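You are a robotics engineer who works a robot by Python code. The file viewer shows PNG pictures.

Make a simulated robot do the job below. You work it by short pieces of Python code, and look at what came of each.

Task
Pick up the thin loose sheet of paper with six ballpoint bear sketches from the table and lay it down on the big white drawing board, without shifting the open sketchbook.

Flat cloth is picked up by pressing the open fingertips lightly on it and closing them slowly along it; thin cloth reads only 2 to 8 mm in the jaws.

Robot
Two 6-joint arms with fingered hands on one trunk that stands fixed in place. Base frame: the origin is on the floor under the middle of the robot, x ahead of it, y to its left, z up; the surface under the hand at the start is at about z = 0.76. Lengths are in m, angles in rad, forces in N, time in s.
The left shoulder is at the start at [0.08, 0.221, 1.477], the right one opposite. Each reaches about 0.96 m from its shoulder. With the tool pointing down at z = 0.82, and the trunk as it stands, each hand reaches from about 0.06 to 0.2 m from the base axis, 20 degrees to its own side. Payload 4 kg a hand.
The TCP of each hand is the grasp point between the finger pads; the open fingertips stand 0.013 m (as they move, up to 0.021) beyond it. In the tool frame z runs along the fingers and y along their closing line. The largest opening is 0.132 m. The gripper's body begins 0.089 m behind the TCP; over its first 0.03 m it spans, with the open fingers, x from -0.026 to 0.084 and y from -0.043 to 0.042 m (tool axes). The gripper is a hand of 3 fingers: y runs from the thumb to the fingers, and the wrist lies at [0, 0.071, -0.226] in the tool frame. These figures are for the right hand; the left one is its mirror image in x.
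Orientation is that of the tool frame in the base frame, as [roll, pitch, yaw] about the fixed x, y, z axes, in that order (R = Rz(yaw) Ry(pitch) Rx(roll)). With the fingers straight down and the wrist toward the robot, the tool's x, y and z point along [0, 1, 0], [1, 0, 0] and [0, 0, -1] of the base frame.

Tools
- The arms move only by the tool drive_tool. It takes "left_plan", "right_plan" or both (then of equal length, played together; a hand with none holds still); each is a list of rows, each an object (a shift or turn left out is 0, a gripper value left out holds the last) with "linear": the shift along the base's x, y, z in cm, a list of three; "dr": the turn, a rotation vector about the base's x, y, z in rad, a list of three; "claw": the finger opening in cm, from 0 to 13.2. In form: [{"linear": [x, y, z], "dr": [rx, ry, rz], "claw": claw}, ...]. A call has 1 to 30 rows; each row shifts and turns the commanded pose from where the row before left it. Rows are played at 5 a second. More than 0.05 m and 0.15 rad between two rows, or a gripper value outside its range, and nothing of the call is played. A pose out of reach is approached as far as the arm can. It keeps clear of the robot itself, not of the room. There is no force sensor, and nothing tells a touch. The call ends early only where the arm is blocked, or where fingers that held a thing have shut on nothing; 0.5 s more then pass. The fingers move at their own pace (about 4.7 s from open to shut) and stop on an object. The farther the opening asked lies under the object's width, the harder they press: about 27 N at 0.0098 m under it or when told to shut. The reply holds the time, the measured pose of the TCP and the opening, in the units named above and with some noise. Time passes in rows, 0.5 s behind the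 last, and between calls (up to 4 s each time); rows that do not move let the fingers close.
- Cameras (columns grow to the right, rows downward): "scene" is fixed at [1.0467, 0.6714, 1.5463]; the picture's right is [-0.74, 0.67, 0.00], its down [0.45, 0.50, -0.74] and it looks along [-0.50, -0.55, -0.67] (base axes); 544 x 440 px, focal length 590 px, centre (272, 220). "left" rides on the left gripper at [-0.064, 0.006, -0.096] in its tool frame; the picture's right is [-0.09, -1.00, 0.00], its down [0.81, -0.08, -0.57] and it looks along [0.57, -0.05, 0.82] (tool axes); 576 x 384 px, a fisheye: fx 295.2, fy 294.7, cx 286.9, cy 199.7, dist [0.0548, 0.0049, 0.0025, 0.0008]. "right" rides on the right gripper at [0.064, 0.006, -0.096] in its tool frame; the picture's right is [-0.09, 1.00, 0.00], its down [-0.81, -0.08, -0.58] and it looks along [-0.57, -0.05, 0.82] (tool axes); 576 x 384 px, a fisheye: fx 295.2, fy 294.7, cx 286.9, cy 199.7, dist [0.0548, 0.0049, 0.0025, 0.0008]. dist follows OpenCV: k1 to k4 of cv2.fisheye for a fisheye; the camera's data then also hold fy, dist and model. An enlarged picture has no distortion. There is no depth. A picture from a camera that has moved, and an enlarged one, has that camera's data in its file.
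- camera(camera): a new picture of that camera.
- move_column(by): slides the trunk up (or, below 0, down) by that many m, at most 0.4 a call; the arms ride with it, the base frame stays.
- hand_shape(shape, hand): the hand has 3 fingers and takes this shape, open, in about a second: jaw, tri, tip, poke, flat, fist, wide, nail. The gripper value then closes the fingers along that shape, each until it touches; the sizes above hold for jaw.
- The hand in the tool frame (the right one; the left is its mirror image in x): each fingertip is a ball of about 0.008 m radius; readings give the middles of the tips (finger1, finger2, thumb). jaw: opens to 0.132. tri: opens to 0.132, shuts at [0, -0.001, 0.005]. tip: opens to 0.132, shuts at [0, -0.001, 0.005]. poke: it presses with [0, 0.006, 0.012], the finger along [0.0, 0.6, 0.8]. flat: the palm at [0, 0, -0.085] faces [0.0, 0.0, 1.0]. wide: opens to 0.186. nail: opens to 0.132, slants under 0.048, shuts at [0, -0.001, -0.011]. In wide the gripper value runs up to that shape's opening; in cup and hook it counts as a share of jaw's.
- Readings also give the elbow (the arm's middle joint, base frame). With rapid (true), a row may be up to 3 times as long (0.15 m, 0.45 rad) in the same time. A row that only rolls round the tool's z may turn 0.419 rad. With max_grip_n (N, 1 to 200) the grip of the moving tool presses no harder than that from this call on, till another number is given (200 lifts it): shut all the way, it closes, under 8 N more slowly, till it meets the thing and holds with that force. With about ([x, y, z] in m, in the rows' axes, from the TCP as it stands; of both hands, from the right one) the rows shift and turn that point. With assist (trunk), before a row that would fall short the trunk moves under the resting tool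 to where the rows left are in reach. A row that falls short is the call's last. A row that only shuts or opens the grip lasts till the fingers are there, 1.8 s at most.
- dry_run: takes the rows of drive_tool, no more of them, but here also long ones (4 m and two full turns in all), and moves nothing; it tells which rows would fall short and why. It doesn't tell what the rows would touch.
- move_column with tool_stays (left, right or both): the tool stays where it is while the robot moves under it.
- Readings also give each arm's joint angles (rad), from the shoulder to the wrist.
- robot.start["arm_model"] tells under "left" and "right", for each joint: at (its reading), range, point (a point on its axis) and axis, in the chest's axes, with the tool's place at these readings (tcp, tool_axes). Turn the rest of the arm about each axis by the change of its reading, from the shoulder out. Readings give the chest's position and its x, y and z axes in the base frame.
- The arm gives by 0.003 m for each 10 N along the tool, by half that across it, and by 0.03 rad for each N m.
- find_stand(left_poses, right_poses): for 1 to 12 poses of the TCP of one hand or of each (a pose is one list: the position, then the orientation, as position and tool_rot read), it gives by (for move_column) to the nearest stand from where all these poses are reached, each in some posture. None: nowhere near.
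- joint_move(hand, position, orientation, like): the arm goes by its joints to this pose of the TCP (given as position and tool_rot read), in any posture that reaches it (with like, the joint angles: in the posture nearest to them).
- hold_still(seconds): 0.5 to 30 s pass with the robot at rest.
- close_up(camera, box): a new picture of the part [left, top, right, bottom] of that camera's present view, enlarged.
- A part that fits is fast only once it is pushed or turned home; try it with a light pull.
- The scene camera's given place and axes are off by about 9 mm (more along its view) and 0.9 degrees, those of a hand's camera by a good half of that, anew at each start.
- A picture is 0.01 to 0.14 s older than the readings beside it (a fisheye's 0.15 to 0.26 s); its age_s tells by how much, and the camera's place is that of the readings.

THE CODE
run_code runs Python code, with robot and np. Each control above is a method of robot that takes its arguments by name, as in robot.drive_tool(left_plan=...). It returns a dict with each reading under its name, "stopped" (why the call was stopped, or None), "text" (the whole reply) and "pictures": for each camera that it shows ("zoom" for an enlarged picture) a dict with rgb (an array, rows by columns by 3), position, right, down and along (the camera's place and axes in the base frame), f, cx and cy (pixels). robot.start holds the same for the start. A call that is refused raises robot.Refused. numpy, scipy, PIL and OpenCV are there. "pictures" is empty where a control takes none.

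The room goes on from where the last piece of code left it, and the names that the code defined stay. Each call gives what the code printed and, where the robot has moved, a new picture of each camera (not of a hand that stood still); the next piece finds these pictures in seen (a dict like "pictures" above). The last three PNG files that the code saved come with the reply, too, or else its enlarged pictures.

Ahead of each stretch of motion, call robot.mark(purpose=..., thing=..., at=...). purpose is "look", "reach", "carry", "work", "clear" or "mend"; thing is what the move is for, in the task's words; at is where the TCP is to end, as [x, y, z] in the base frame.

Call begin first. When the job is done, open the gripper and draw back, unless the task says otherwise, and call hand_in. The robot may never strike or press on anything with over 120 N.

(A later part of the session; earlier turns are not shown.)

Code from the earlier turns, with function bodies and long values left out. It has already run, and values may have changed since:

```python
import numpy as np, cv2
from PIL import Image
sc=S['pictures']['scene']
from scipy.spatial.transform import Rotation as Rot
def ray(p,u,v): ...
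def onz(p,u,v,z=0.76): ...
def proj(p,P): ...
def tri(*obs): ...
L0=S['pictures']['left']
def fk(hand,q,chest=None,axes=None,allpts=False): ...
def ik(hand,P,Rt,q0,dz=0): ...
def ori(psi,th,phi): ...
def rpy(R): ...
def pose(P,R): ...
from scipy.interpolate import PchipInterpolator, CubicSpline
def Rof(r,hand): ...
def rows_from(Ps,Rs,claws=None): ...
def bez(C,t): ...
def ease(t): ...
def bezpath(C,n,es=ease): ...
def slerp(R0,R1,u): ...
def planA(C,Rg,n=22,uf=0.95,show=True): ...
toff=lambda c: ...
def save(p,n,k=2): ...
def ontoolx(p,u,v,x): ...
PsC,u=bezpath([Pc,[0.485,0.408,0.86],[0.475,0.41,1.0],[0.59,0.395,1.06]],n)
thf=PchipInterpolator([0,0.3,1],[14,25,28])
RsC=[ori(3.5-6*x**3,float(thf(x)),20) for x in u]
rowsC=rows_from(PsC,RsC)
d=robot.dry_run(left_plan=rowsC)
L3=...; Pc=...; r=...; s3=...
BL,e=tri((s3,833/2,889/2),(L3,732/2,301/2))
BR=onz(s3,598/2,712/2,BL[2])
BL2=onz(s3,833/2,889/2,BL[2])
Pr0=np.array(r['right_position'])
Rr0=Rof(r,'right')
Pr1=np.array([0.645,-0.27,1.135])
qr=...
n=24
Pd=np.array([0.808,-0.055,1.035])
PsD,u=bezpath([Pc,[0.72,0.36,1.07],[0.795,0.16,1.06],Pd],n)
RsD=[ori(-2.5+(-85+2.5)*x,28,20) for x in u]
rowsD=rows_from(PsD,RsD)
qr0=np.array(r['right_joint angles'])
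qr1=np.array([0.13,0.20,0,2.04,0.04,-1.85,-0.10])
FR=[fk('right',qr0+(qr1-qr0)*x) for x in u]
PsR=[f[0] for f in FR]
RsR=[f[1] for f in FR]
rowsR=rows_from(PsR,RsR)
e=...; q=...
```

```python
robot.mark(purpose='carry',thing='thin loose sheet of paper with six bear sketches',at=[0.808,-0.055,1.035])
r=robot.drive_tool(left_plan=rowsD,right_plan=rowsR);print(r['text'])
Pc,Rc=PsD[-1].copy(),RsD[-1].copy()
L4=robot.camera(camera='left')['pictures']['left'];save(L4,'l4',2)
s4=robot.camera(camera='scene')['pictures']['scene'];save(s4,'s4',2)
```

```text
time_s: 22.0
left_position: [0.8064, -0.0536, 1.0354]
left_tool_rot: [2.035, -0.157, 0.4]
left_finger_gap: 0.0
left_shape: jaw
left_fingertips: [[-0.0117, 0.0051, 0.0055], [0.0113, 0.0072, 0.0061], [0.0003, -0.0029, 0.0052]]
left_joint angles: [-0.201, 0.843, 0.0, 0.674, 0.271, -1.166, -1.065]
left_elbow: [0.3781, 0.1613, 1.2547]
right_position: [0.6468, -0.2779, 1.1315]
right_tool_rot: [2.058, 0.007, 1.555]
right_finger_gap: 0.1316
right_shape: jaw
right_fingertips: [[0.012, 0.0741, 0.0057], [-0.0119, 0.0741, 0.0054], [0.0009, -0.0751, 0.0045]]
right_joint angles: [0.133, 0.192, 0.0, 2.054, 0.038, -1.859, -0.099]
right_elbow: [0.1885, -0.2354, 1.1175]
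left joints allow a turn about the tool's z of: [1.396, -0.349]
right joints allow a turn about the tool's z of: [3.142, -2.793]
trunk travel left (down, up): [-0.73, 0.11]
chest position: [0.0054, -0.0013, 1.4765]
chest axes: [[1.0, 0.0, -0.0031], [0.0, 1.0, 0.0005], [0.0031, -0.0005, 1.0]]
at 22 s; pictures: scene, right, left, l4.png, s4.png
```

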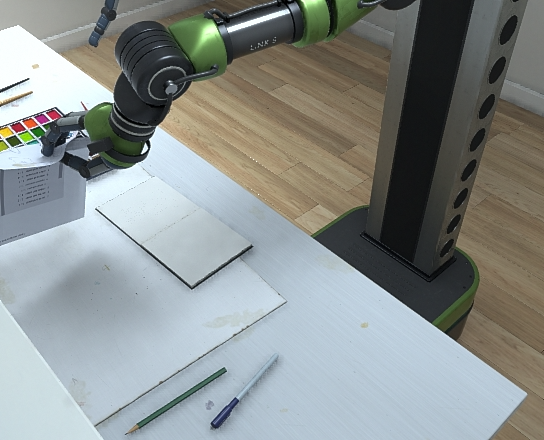

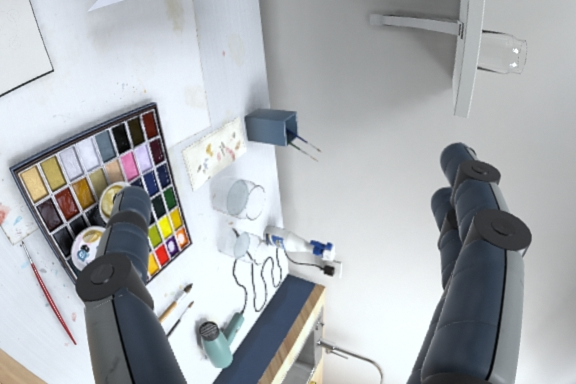

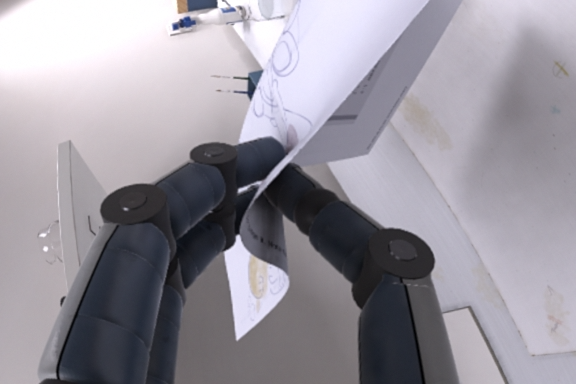

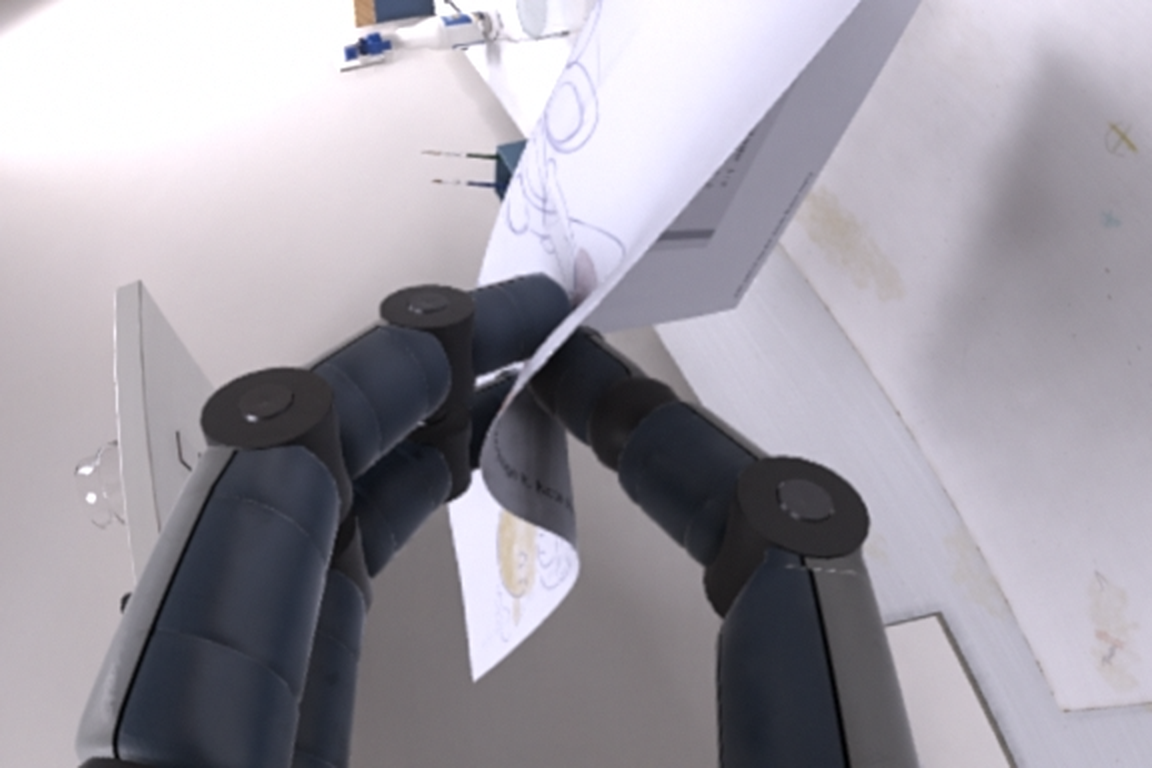

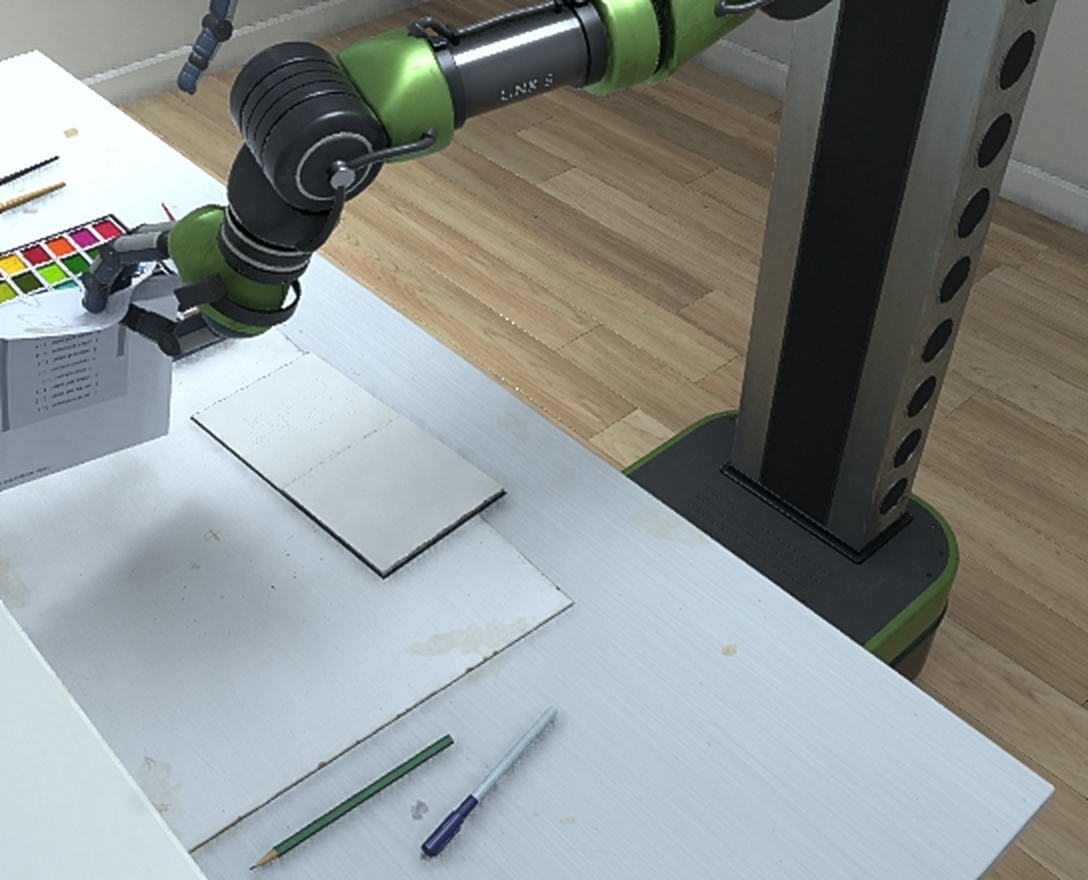

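```python
R4=seen['right']
print('BR',tri((s4,168/2,434/2),(R4,87.5,11.5)))
robot.mark(purpose='carry',thing='thin loose sheet of paper with six bear sketches',at=[0.832,0.105,0.787])
r=robot.move_column(by=-0.245,tool_stays='left');print(r['text'])
L5=robot.camera(camera='left')['pictures']['left'];save(L5,'l5',2)
s5=robot.close_up(camera='scene',box=[0,80,272,300])['pictures']['zoom'];save(s5,'s5',2)
```

```text
BR (array([ 0.7603, -0.1646,  0.8136]), [np.float64(0.00047503823169144045), np.float64(0.00047503823169132504)])
time_s: 26.7
left_position: [0.8065, -0.0553, 1.0365]
left_tool_rot: [2.034, -0.158, 0.401]
left_finger_gap: 0.0
left_shape: jaw
left_fingertips: [[-0.0117, 0.0051, 0.0055], [0.0119, 0.0071, 0.0068], [0.0003, -0.0029, 0.0052]]
left_joint angles: [-0.201, 0.979, 0.0, 1.14, 0.251, -1.747, -0.911]
left_elbow: [0.4039, 0.1526, 1.0561]
right_position: [0.6455, -0.2778, 0.8871]
right_tool_rot: [2.058, 0.007, 1.555]
right_finger_gap: 0.1316
right_shape: jaw
right_fingertips: [[0.012, 0.0741, 0.0057], [-0.0119, 0.0741, 0.0054], [0.0009, -0.0751, 0.0045]]
right_joint angles: [0.131, 0.192, 0.0, 2.054, 0.038, -1.859, -0.099]
right_elbow: [0.1894, -0.2358, 0.8696]
trunk travel left (down, up): [-0.485, 0.355]
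chest position: [0.0047, 0.0001, 1.2331]
chest axes: [[1.0, 0.0, -0.0032], [0.0, 1.0, 0.0005], [0.0032, -0.0005, 1.0]]
at 27 s; pictures: scene, right, l5.png, s5.png
```

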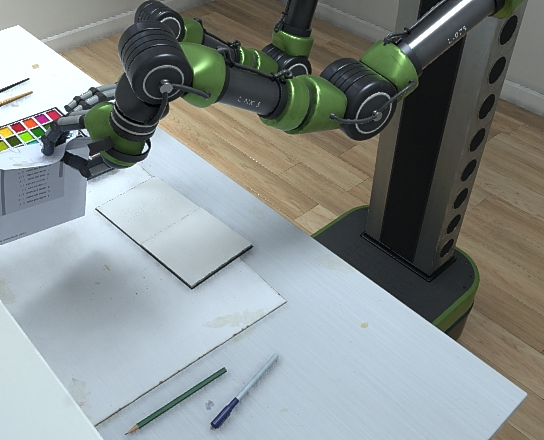

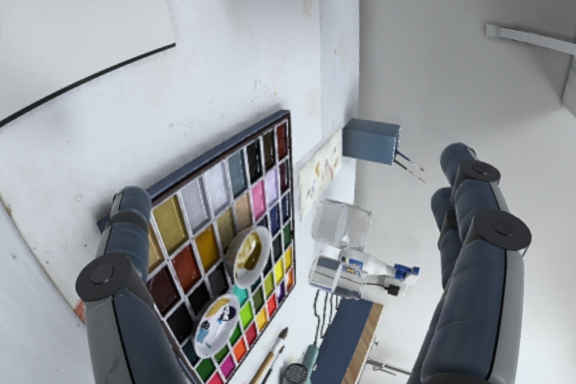

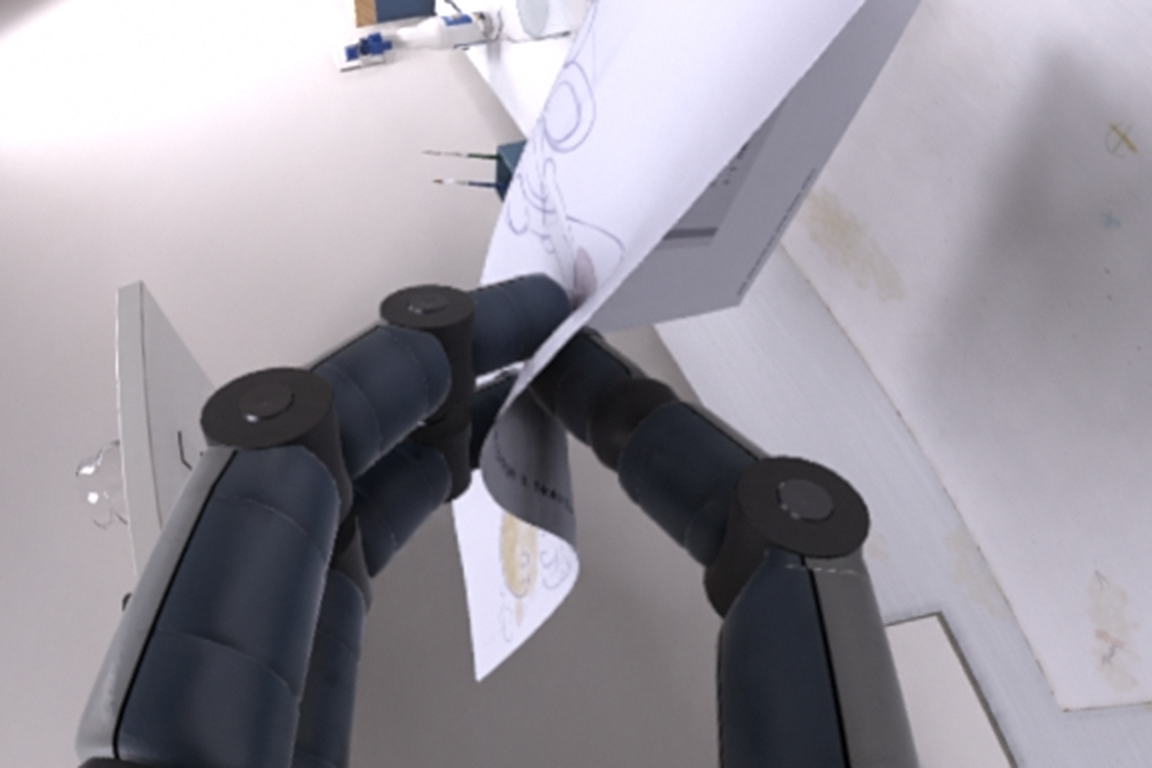

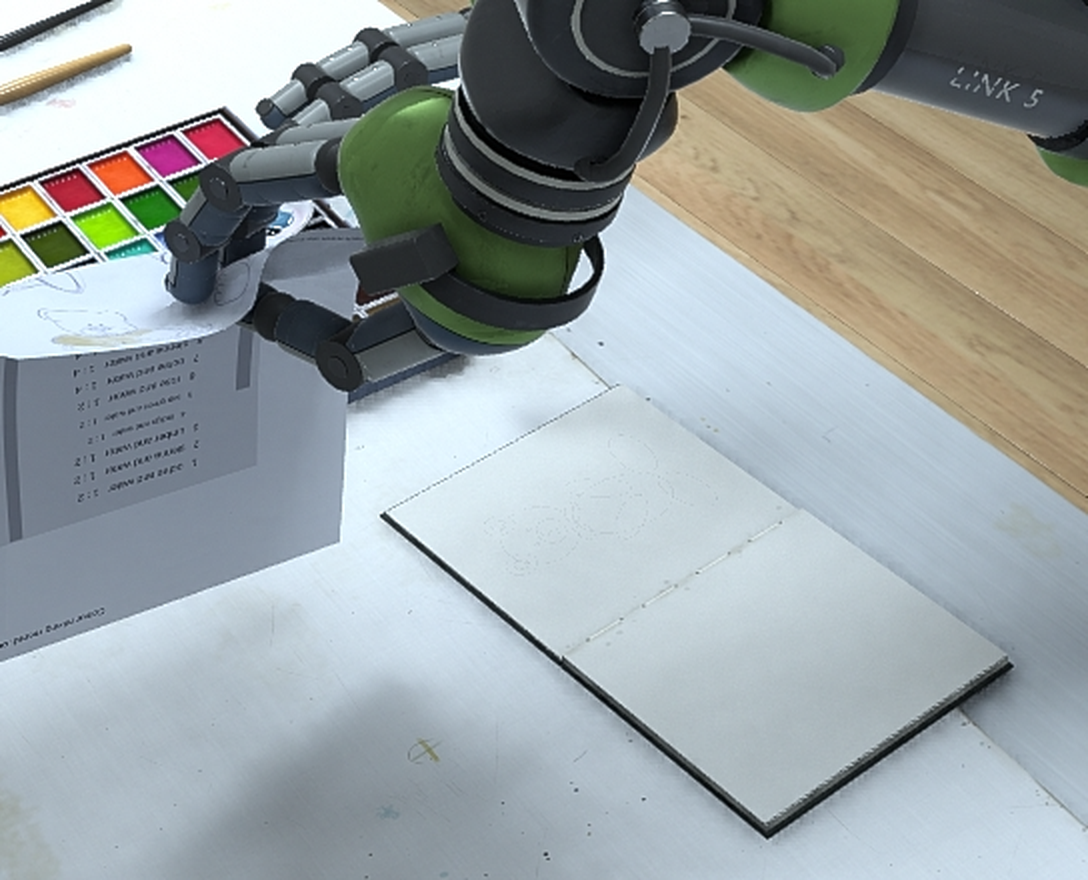

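```python
def splpath(W,n):
    W=np.array(W,float);s=np.r_[0,np.cumsum(np.linalg.norm(np.diff(W,axis=0),axis=1))];s/=s[-1]
    f=PchipInterpolator(s,W,axis=0);u=ease(np.linspace(0,1,n+1));return list(f(u)),u
PsE,u=splpath([Pc,[0.809,-0.054,0.992],[0.812,-0.022,0.964],[0.818,0.025,0.92],[0.823,0.06,0.875],[0.827,0.083,0.83]],20)
RsE=[ori(-85,28+12*min(1,x/0.7),20) for x in u]
rowsE=rows_from(PsE,RsE)
d=robot.dry_run(left_plan=rowsE+[{'linear':[0.5,1.5,-4.0]}]);print(d['text'])
if 'every row is in reach' in d['text']:
    robot.mark(purpose='carry',thing='thin loose sheet of paper with six bear sketches',at=[0.83,0.10,0.79])
    r=robot.drive_tool(left_plan=rowsE);print(r['text'])
    Pc,Rc=PsE[-1].copy(),RsE[-1].copy()
    L6=robot.camera(camera='left')['pictures']['left'];save(L6,'l6',2)
    s6=robot.close_up(camera='scene',box=[0,170,300,413])['pictures']['zoom'];save(s6,'s6',2)
```

```text
every row is in reach
left fingertips at the last pose, as now bent (base frame): [[0.822, 0.087, 0.789], [0.845, 0.093, 0.795], [0.832, 0.097, 0.786]]
time_s: 31.5
left_position: [0.8266, 0.0811, 0.8306]
left_tool_rot: [2.242, -0.222, 0.362]
left_finger_gap: 0.0
left_shape: jaw
left_fingertips: [[-0.0117, 0.0051, 0.0055], [0.0117, 0.0073, 0.0059], [0.0003, -0.0029, 0.0052]]
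left_joint angles: [-0.044, 0.876, 0.0, 0.81, 0.099, -1.401, -1.19]
left_elbow: [0.3925, 0.2064, 1.0216]
right_position: [0.6456, -0.2775, 0.8868]
right_tool_rot: [2.058, 0.007, 1.555]
right_finger_gap: 0.1316
right_shape: jaw
right_fingertips: [[0.012, 0.0741, 0.0057], [-0.0119, 0.0741, 0.0054], [0.0009, -0.0751, 0.0045]]
right_joint angles: [0.131, 0.192, 0.0, 2.053, 0.038, -1.857, -0.099]
right_elbow: [0.1894, -0.2358, 0.8696]
left joints allow a turn about the tool's z of: [1.571, -0.524]
trunk travel left (down, up): [-0.485, 0.355]
chest position: [0.0047, 0.0005, 1.2331]
chest axes: [[1.0, 0.0, -0.0033], [0.0, 1.0, 0.0002], [0.0033, -0.0002, 1.0]]
at 32 s; pictures: scene, left, l6.png, s6.png
```

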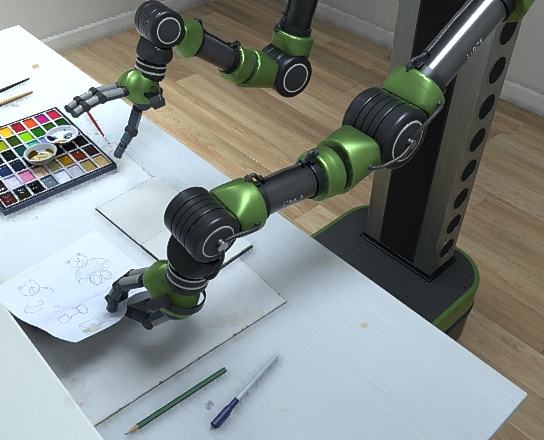

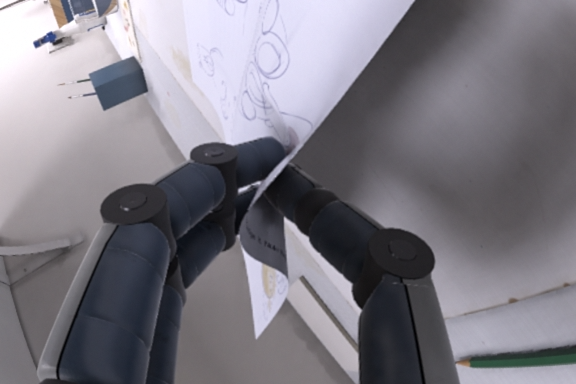

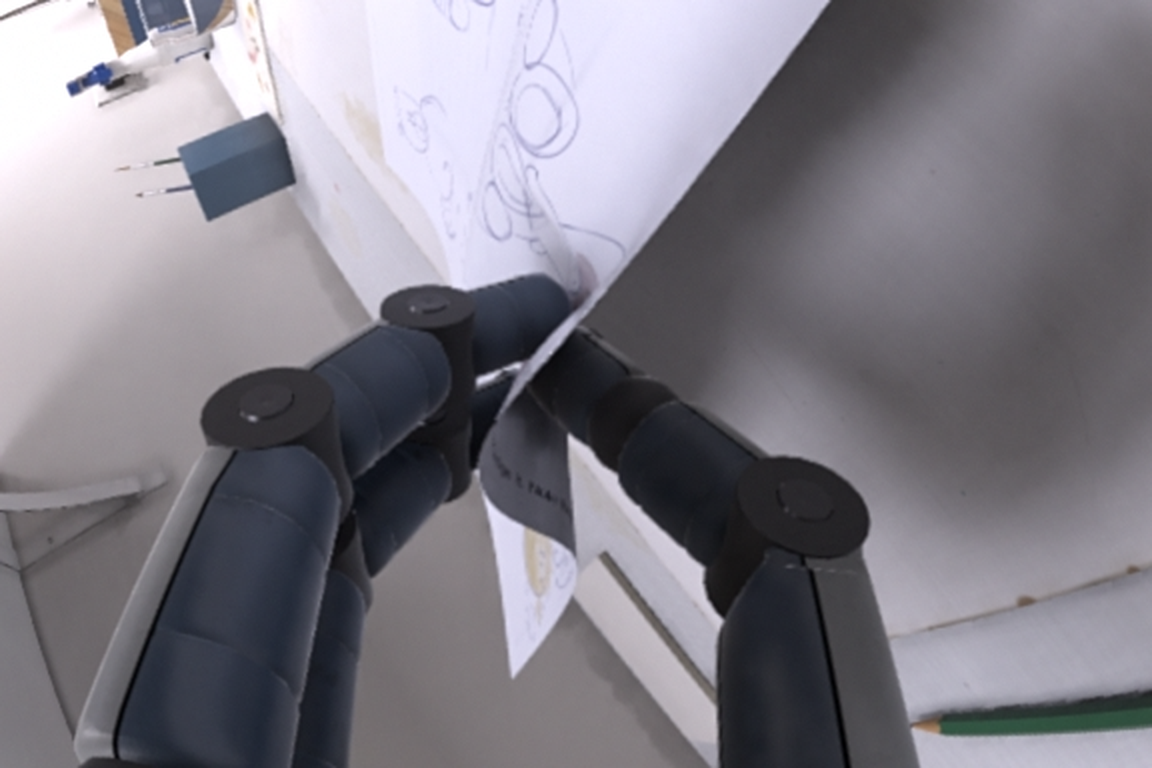

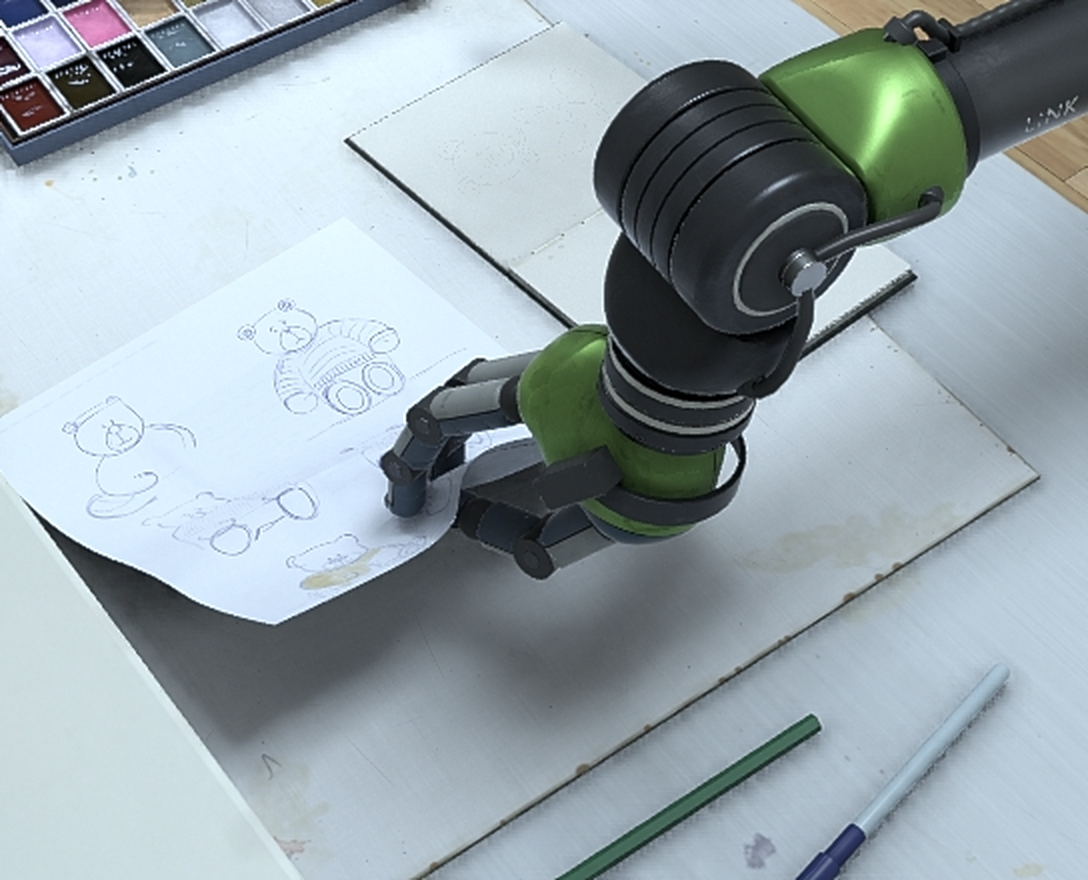

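```python
zb_=0.763
for nme,(a,b) in dict(FR=(345,218),farEdge=(0,417),rightEdge=(500,347),leftEdge=(20,492),bookFR=(345,142),bookmid=(568,329),boardNL=(1039,477),boardL=(415,878)).items():
    print(nme,onz(s6,a/2,b/2,zb_))
print('FL',onz(L6,386/2,163/2,zb_),'board far',onz(L6,372/2,190/2,zb_),onz(L6,300/2,90/2,zb_),onz(L6,430/2,262/2,zb_))
print('held left corner',tri((s6,275/2,625/2),(L6,513/2,679/2)))
print('board FL',tri((L0,538/3,89/3),(L5,1064/2,711/2)))
print('spot',tri((L0,866/3,135/3),(L6,1025/2,601/2)),tri((s6,583/2,769/2),(L6,1025/2,601/2)))
print('pencil tip',tri((L0,680/3,203/3),(L6,911/2,724/2)))
print('cross',tri((s5,424/2,751/2),(L5,1120/2,139/2)))
```

```text
FR [ 0.7436 -0.1739  0.763 ]
farEdge [ 0.939  -0.1608  0.763 ]
rightEdge [ 0.7336 -0.0379  0.763 ]
leftEdge [ 0.9515 -0.1093  0.763 ]
bookFR [ 0.7125 -0.2286  0.763 ]
bookmid [ 0.7013 -0.0255  0.763 ]
boardNL [0.5906 0.2045 0.763 ]
boardL [0.9178 0.188  0.763 ]
FL [ 0.9569 -0.1623  0.763 ] board far [ 1.     -0.1932  0.763 ] [ 0.9881 -0.3361  0.763 ] [ 0.9995 -0.1093  0.763 ]
held left corner (array([0.9184, 0.1192, 0.8641]), [np.float64(0.0012413290834860982), np.float64(0.0012413290834861143)])
board FL (array([1.0009, 0.1799, 0.773 ]), [np.float64(0.0012881092406486654), np.float64(0.0012881092406484302)])
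spot (array([0.8417, 0.1894, 0.7648]), [np.float64(0.001626361552352571), np.float64(0.0016263615523524559)]) (array([0.8403, 0.1912, 0.7638]), [np.float64(0.0008826379101649058), np.float64(0.0008826379101649562)])
pencil tip (array([0.9264, 0.2265, 0.7642]), [np.float64(0.0013918212426870136), np.float64(0.0013918212426869568)])
cross (array([ 0.7782, -0.0689,  0.7648]), [np.float64(0.002595313353979977), np.float64(0.002595313353979936)])
at 32 s; pictures: none, as the robot has not moved
```

```python
Pf=np.array([0.831,0.091,0.797])
uu=ease(np.linspace(0,1,7))
PsF=[Pc+(Pf-Pc)*x for x in uu]
rowsF=rows_from(PsF,[Rc]*7)
r=robot.drive_tool(left_plan=rowsF);print(r['stopped'],r['left_position'])
Pc=Pf.copy()
robot.mark(purpose='clear',thing='thin loose sheet of paper with six bear sketches',at=[0.70,0.28,0.93])
r=robot.drive_tool(left_plan=[{'claw':2.5}]);print(r['text'])
L7=robot.camera(camera='left')['pictures']['left'];save(L7,'l7',2)
s7=robot.close_up(camera='scene',box=[0,170,300,413])['pictures']['zoom'];save(s7,'s7',2)
```

```text
None [0.8301, 0.0907, 0.7961]
time_s: 34.0
left_position: [0.8299, 0.0905, 0.7958]
left_tool_rot: [2.242, -0.22, 0.361]
left_finger_gap: 0.0252
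left_shape: jaw
left_fingertips: [[-0.0121, 0.0213, 0.0044], [0.012, 0.0206, 0.0052], [0.0007, -0.0218, 0.0034]]
left_joint angles: [-0.031, 0.902, 0.0, 0.66, 0.106, -1.281, -1.216]
left_elbow: [0.3982, 0.211, 1.0295]
right_position: [0.6456, -0.2775, 0.8868]
right_tool_rot: [2.058, 0.007, 1.555]
right_finger_gap: 0.1316
right_shape: jaw
right_fingertips: [[0.012, 0.0741, 0.0057], [-0.0119, 0.0741, 0.0054], [0.0009, -0.0751, 0.0045]]
right_joint angles: [0.131, 0.192, 0.0, 2.053, 0.038, -1.857, -0.099]
right_elbow: [0.1894, -0.2358, 0.8696]
left joints allow a turn about the tool's z of: [1.571, -0.175]
trunk travel left (down, up): [-0.485, 0.355]
chest position: [0.0047, 0.0006, 1.2331]
chest axes: [[1.0, 0.0, -0.0033], [0.0, 1.0, 0.0002], [0.0033, -0.0002, 1.0]]
at 34 s; pictures: scene, left, l7.png, s7.png
```

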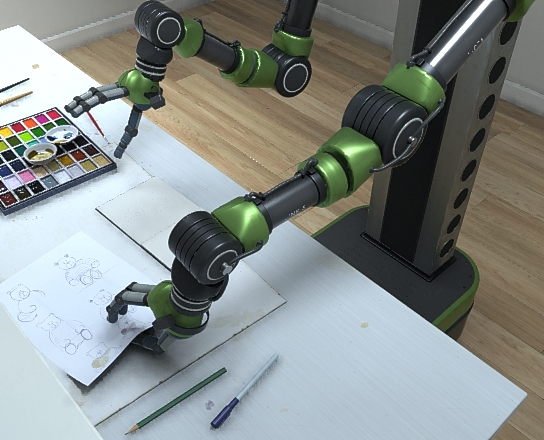

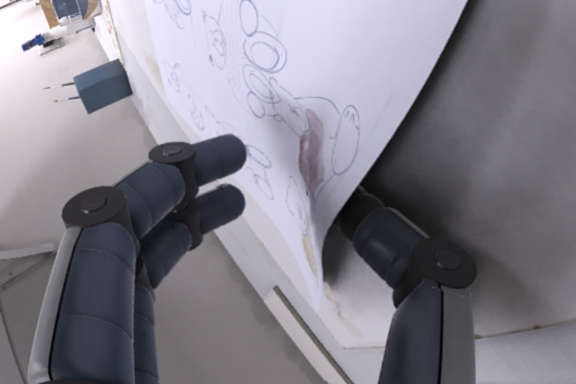

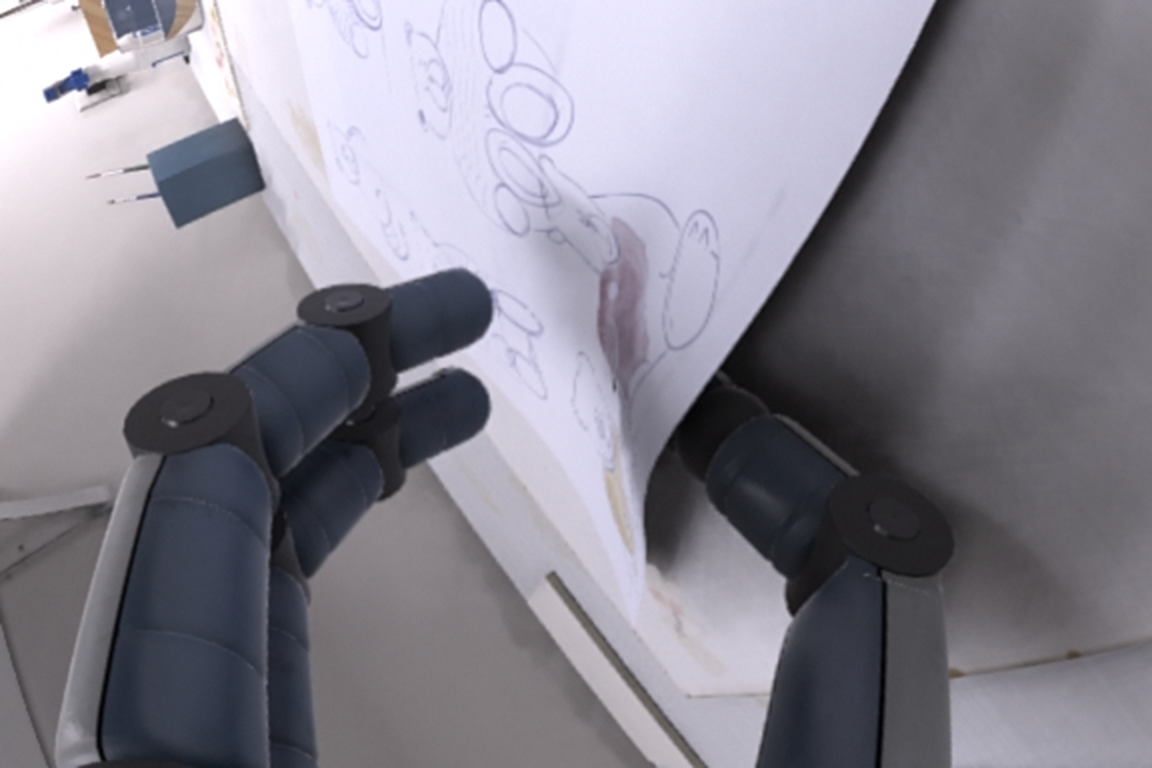

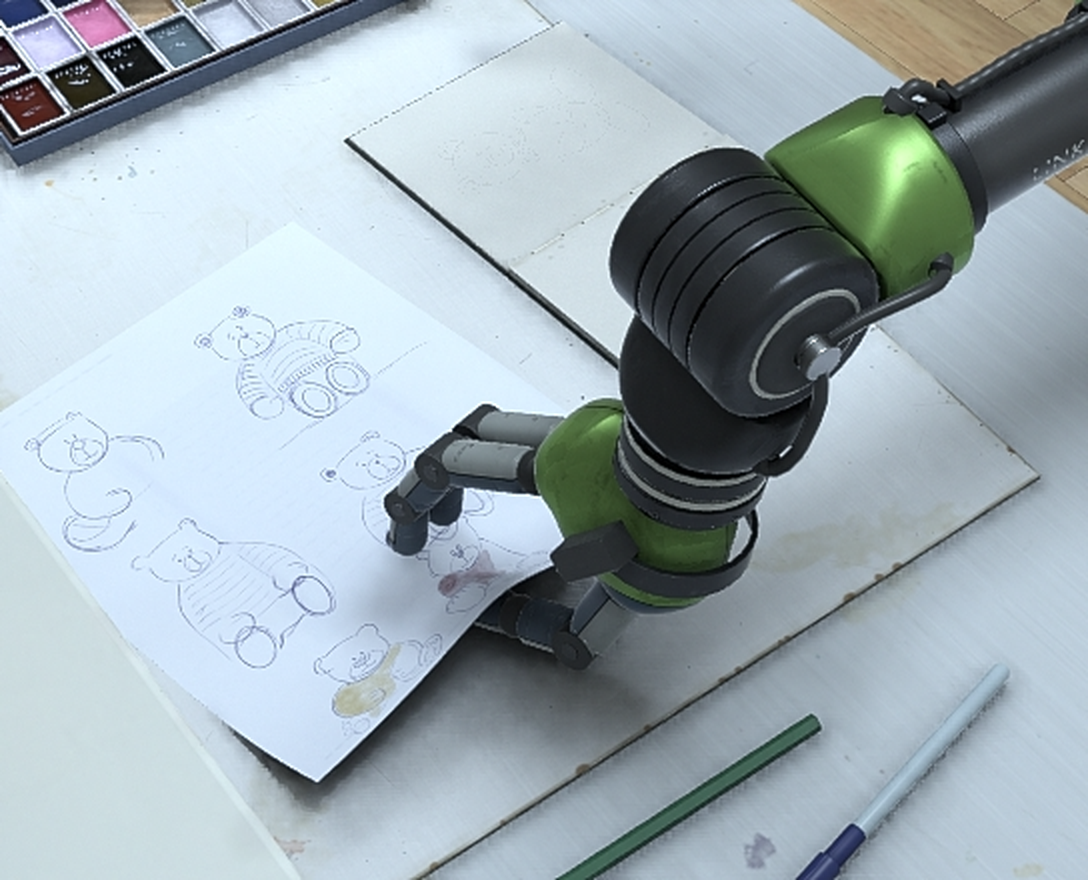

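```python
pts={}
for nme,(a,b) in dict(FR=(294,222),farEdge=(0,413),rightEdge=(575,400),leftEdge=(5,478)).items():
    pts[nme]=onz(s7,a/2,b/2,0.764);print(nme,pts[nme])
w=pts['farEdge']-pts['FR'];w/=np.linalg.norm(w);sdir=np.array([-w[1],w[0],0])
print('FL',pts['FR']+0.21*w,'NR',pts['FR']+0.297*sdir,'NL',pts['FR']+0.21*w+0.297*sdir,np.degrees(np.arctan2(w[1],w[0])))
z7=robot.close_up(camera='left',box=[100,20,260,180])['pictures']['zoom']
im=z7['rgb'].astype(float);im=np.clip((im-150)*2.4,0,255).astype(np.uint8)
Image.fromarray(im).resize((1152,1152),Image.LANCZOS).save('z7.png')
```

```text
FR [ 0.7657 -0.1882  0.764 ]
farEdge [ 0.9381 -0.1622  0.764 ]
rightEdge [0.7262 0.0178 0.764 ]
leftEdge [ 0.9533 -0.1212  0.764 ]
FL [ 0.9733 -0.1569  0.764 ] NR [0.7214 0.1055 0.764 ] NL [0.9291 0.1368 0.764 ] 8.572986592546432
at 34 s; pictures: z7.png
```

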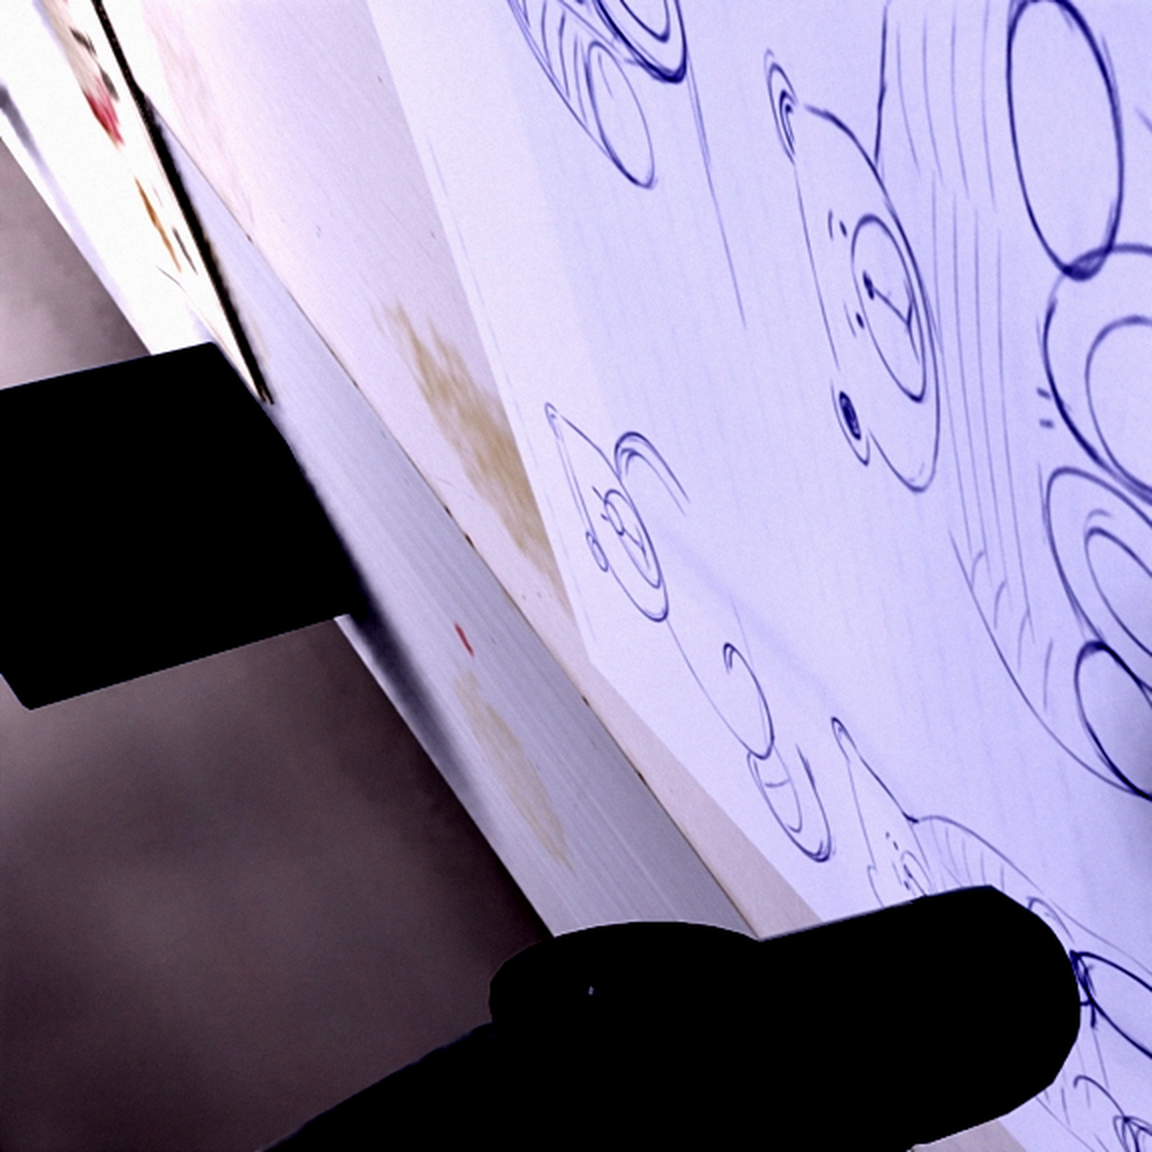

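```python
n=26
Pend=np.array([0.72,0.30,0.94])
PsG,u=splpath([Pc,[0.828,0.122,0.797],[0.824,0.155,0.801],[0.805,0.205,0.835],Pend],n)
RsG=[ori(-85+15*max(0,(x-0.3)/0.7),40-8*max(0,(x-0.4)/0.6),20) for x in u]
clG=[None if P[2]<0.806 else min(13.2,2.5+(P[2]-0.803)*130) for P in PsG]
rowsG=rows_from(PsG,RsG,clG)
d=robot.dry_run(left_plan=rowsG);print(d['text'])
if 'every row is in reach' in d['text']:
    robot.mark(purpose='clear',thing='thin loose sheet of paper with six bear sketches',at=[0.72,0.30,0.94])
    r=robot.drive_tool(left_plan=rowsG);print(r['text'])
    Pc,Rc=PsG[-1].copy(),RsG[-1].copy()
    L8=robot.camera(camera='left')['pictures']['left'];save(L8,'l8',2)
    s8=robot.close_up(camera='scene',box=[0,170,300,413])['pictures']['zoom'];save(s8,'s8',2)
```

```text
every row is in reach
left fingertips at the last pose, as now bent (base frame): [[0.716, 0.28, 0.954], [0.735, 0.294, 0.958], [0.717, 0.309, 0.92]]
time_s: 40.1
left_position: [0.7187, 0.3, 0.9407]
left_tool_rot: [2.108, -0.183, 0.653]
left_finger_gap: 0.132
left_shape: jaw
left_fingertips: [[-0.0121, 0.0744, 0.0048], [0.0119, 0.0733, 0.0056], [0.0002, -0.075, 0.0039]]
left_joint angles: [0.347, 0.611, 0.0, 1.583, 0.283, -1.901, -1.164]
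left_elbow: [0.3112, 0.305, 0.9451]
right_position: [0.6464, -0.2769, 0.8877]
right_tool_rot: [2.058, 0.008, 1.556]
right_finger_gap: 0.1316
right_shape: jaw
right_fingertips: [[0.012, 0.0741, 0.0057], [-0.0119, 0.0741, 0.0054], [0.0009, -0.0751, 0.0045]]
right_joint angles: [0.131, 0.194, 0.0, 2.051, 0.038, -1.857, -0.099]
right_elbow: [0.1894, -0.2358, 0.8696]
left joints allow a turn about the tool's z of: [1.745, -0.175]
trunk travel left (down, up): [-0.485, 0.355]
chest position: [0.0049, 0.0006, 1.233]
chest axes: [[1.0, 0.0, -0.0028], [0.0, 1.0, -0.0004], [0.0028, 0.0004, 1.0]]
at 40 s; pictures: scene, left, l8.png, s8.png
```

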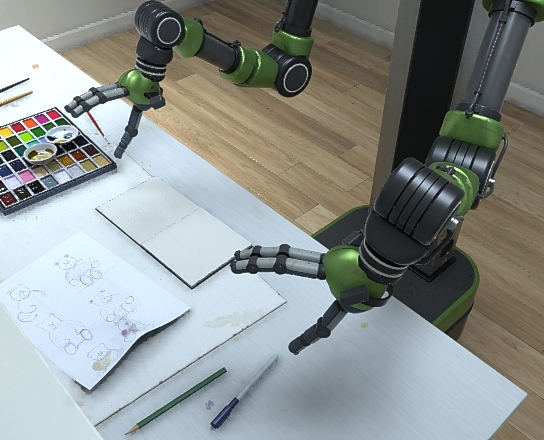

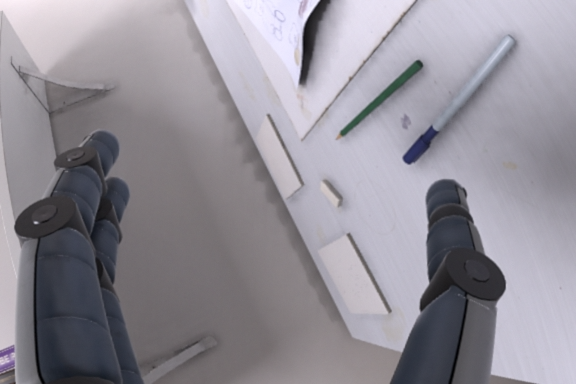

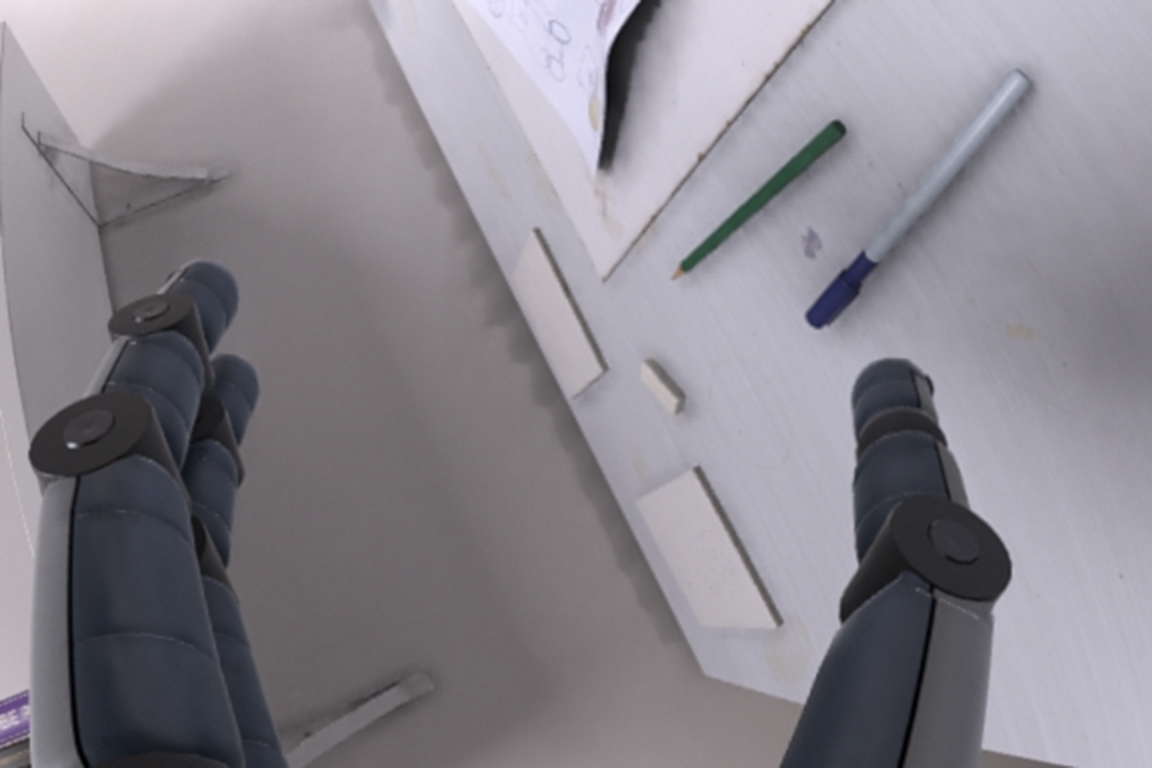

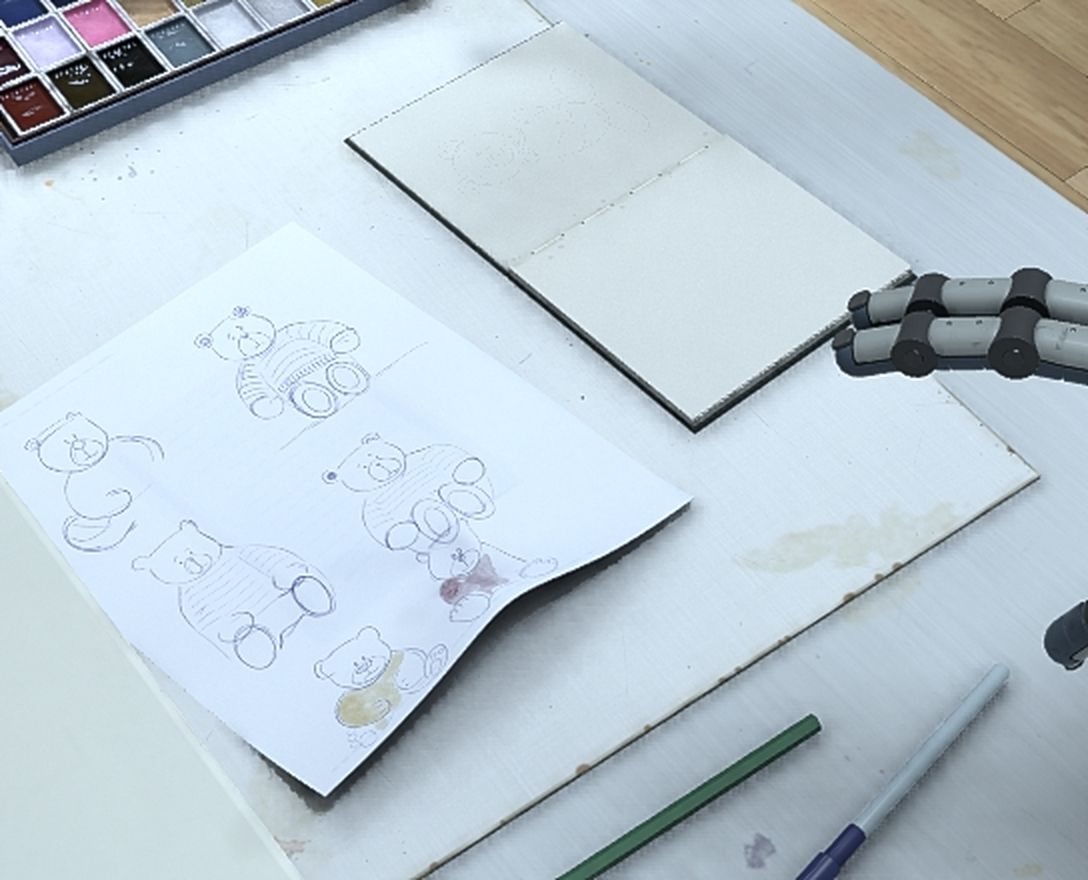

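```python
r=robot.hold_still(seconds=2)
s9=robot.close_up(camera='scene',box=[70,290,206,400])['pictures']['zoom'];save(s9,'s9',2)
z9=robot.close_up(camera='left',box=[250,0,370,110])['pictures']['zoom'];save(z9,'z9',2)
sF=robot.camera(camera='scene')['pictures']['scene']
df=np.clip(np.abs(sF['rgb'].astype(int)-sc['rgb'].astype(int))*3,0,255).astype(np.uint8)
Image.fromarray(df).resize((1088,880)).save('df.png')
```

```text
at 42 s; pictures: scene, s9.png, z9.png, df.png
```

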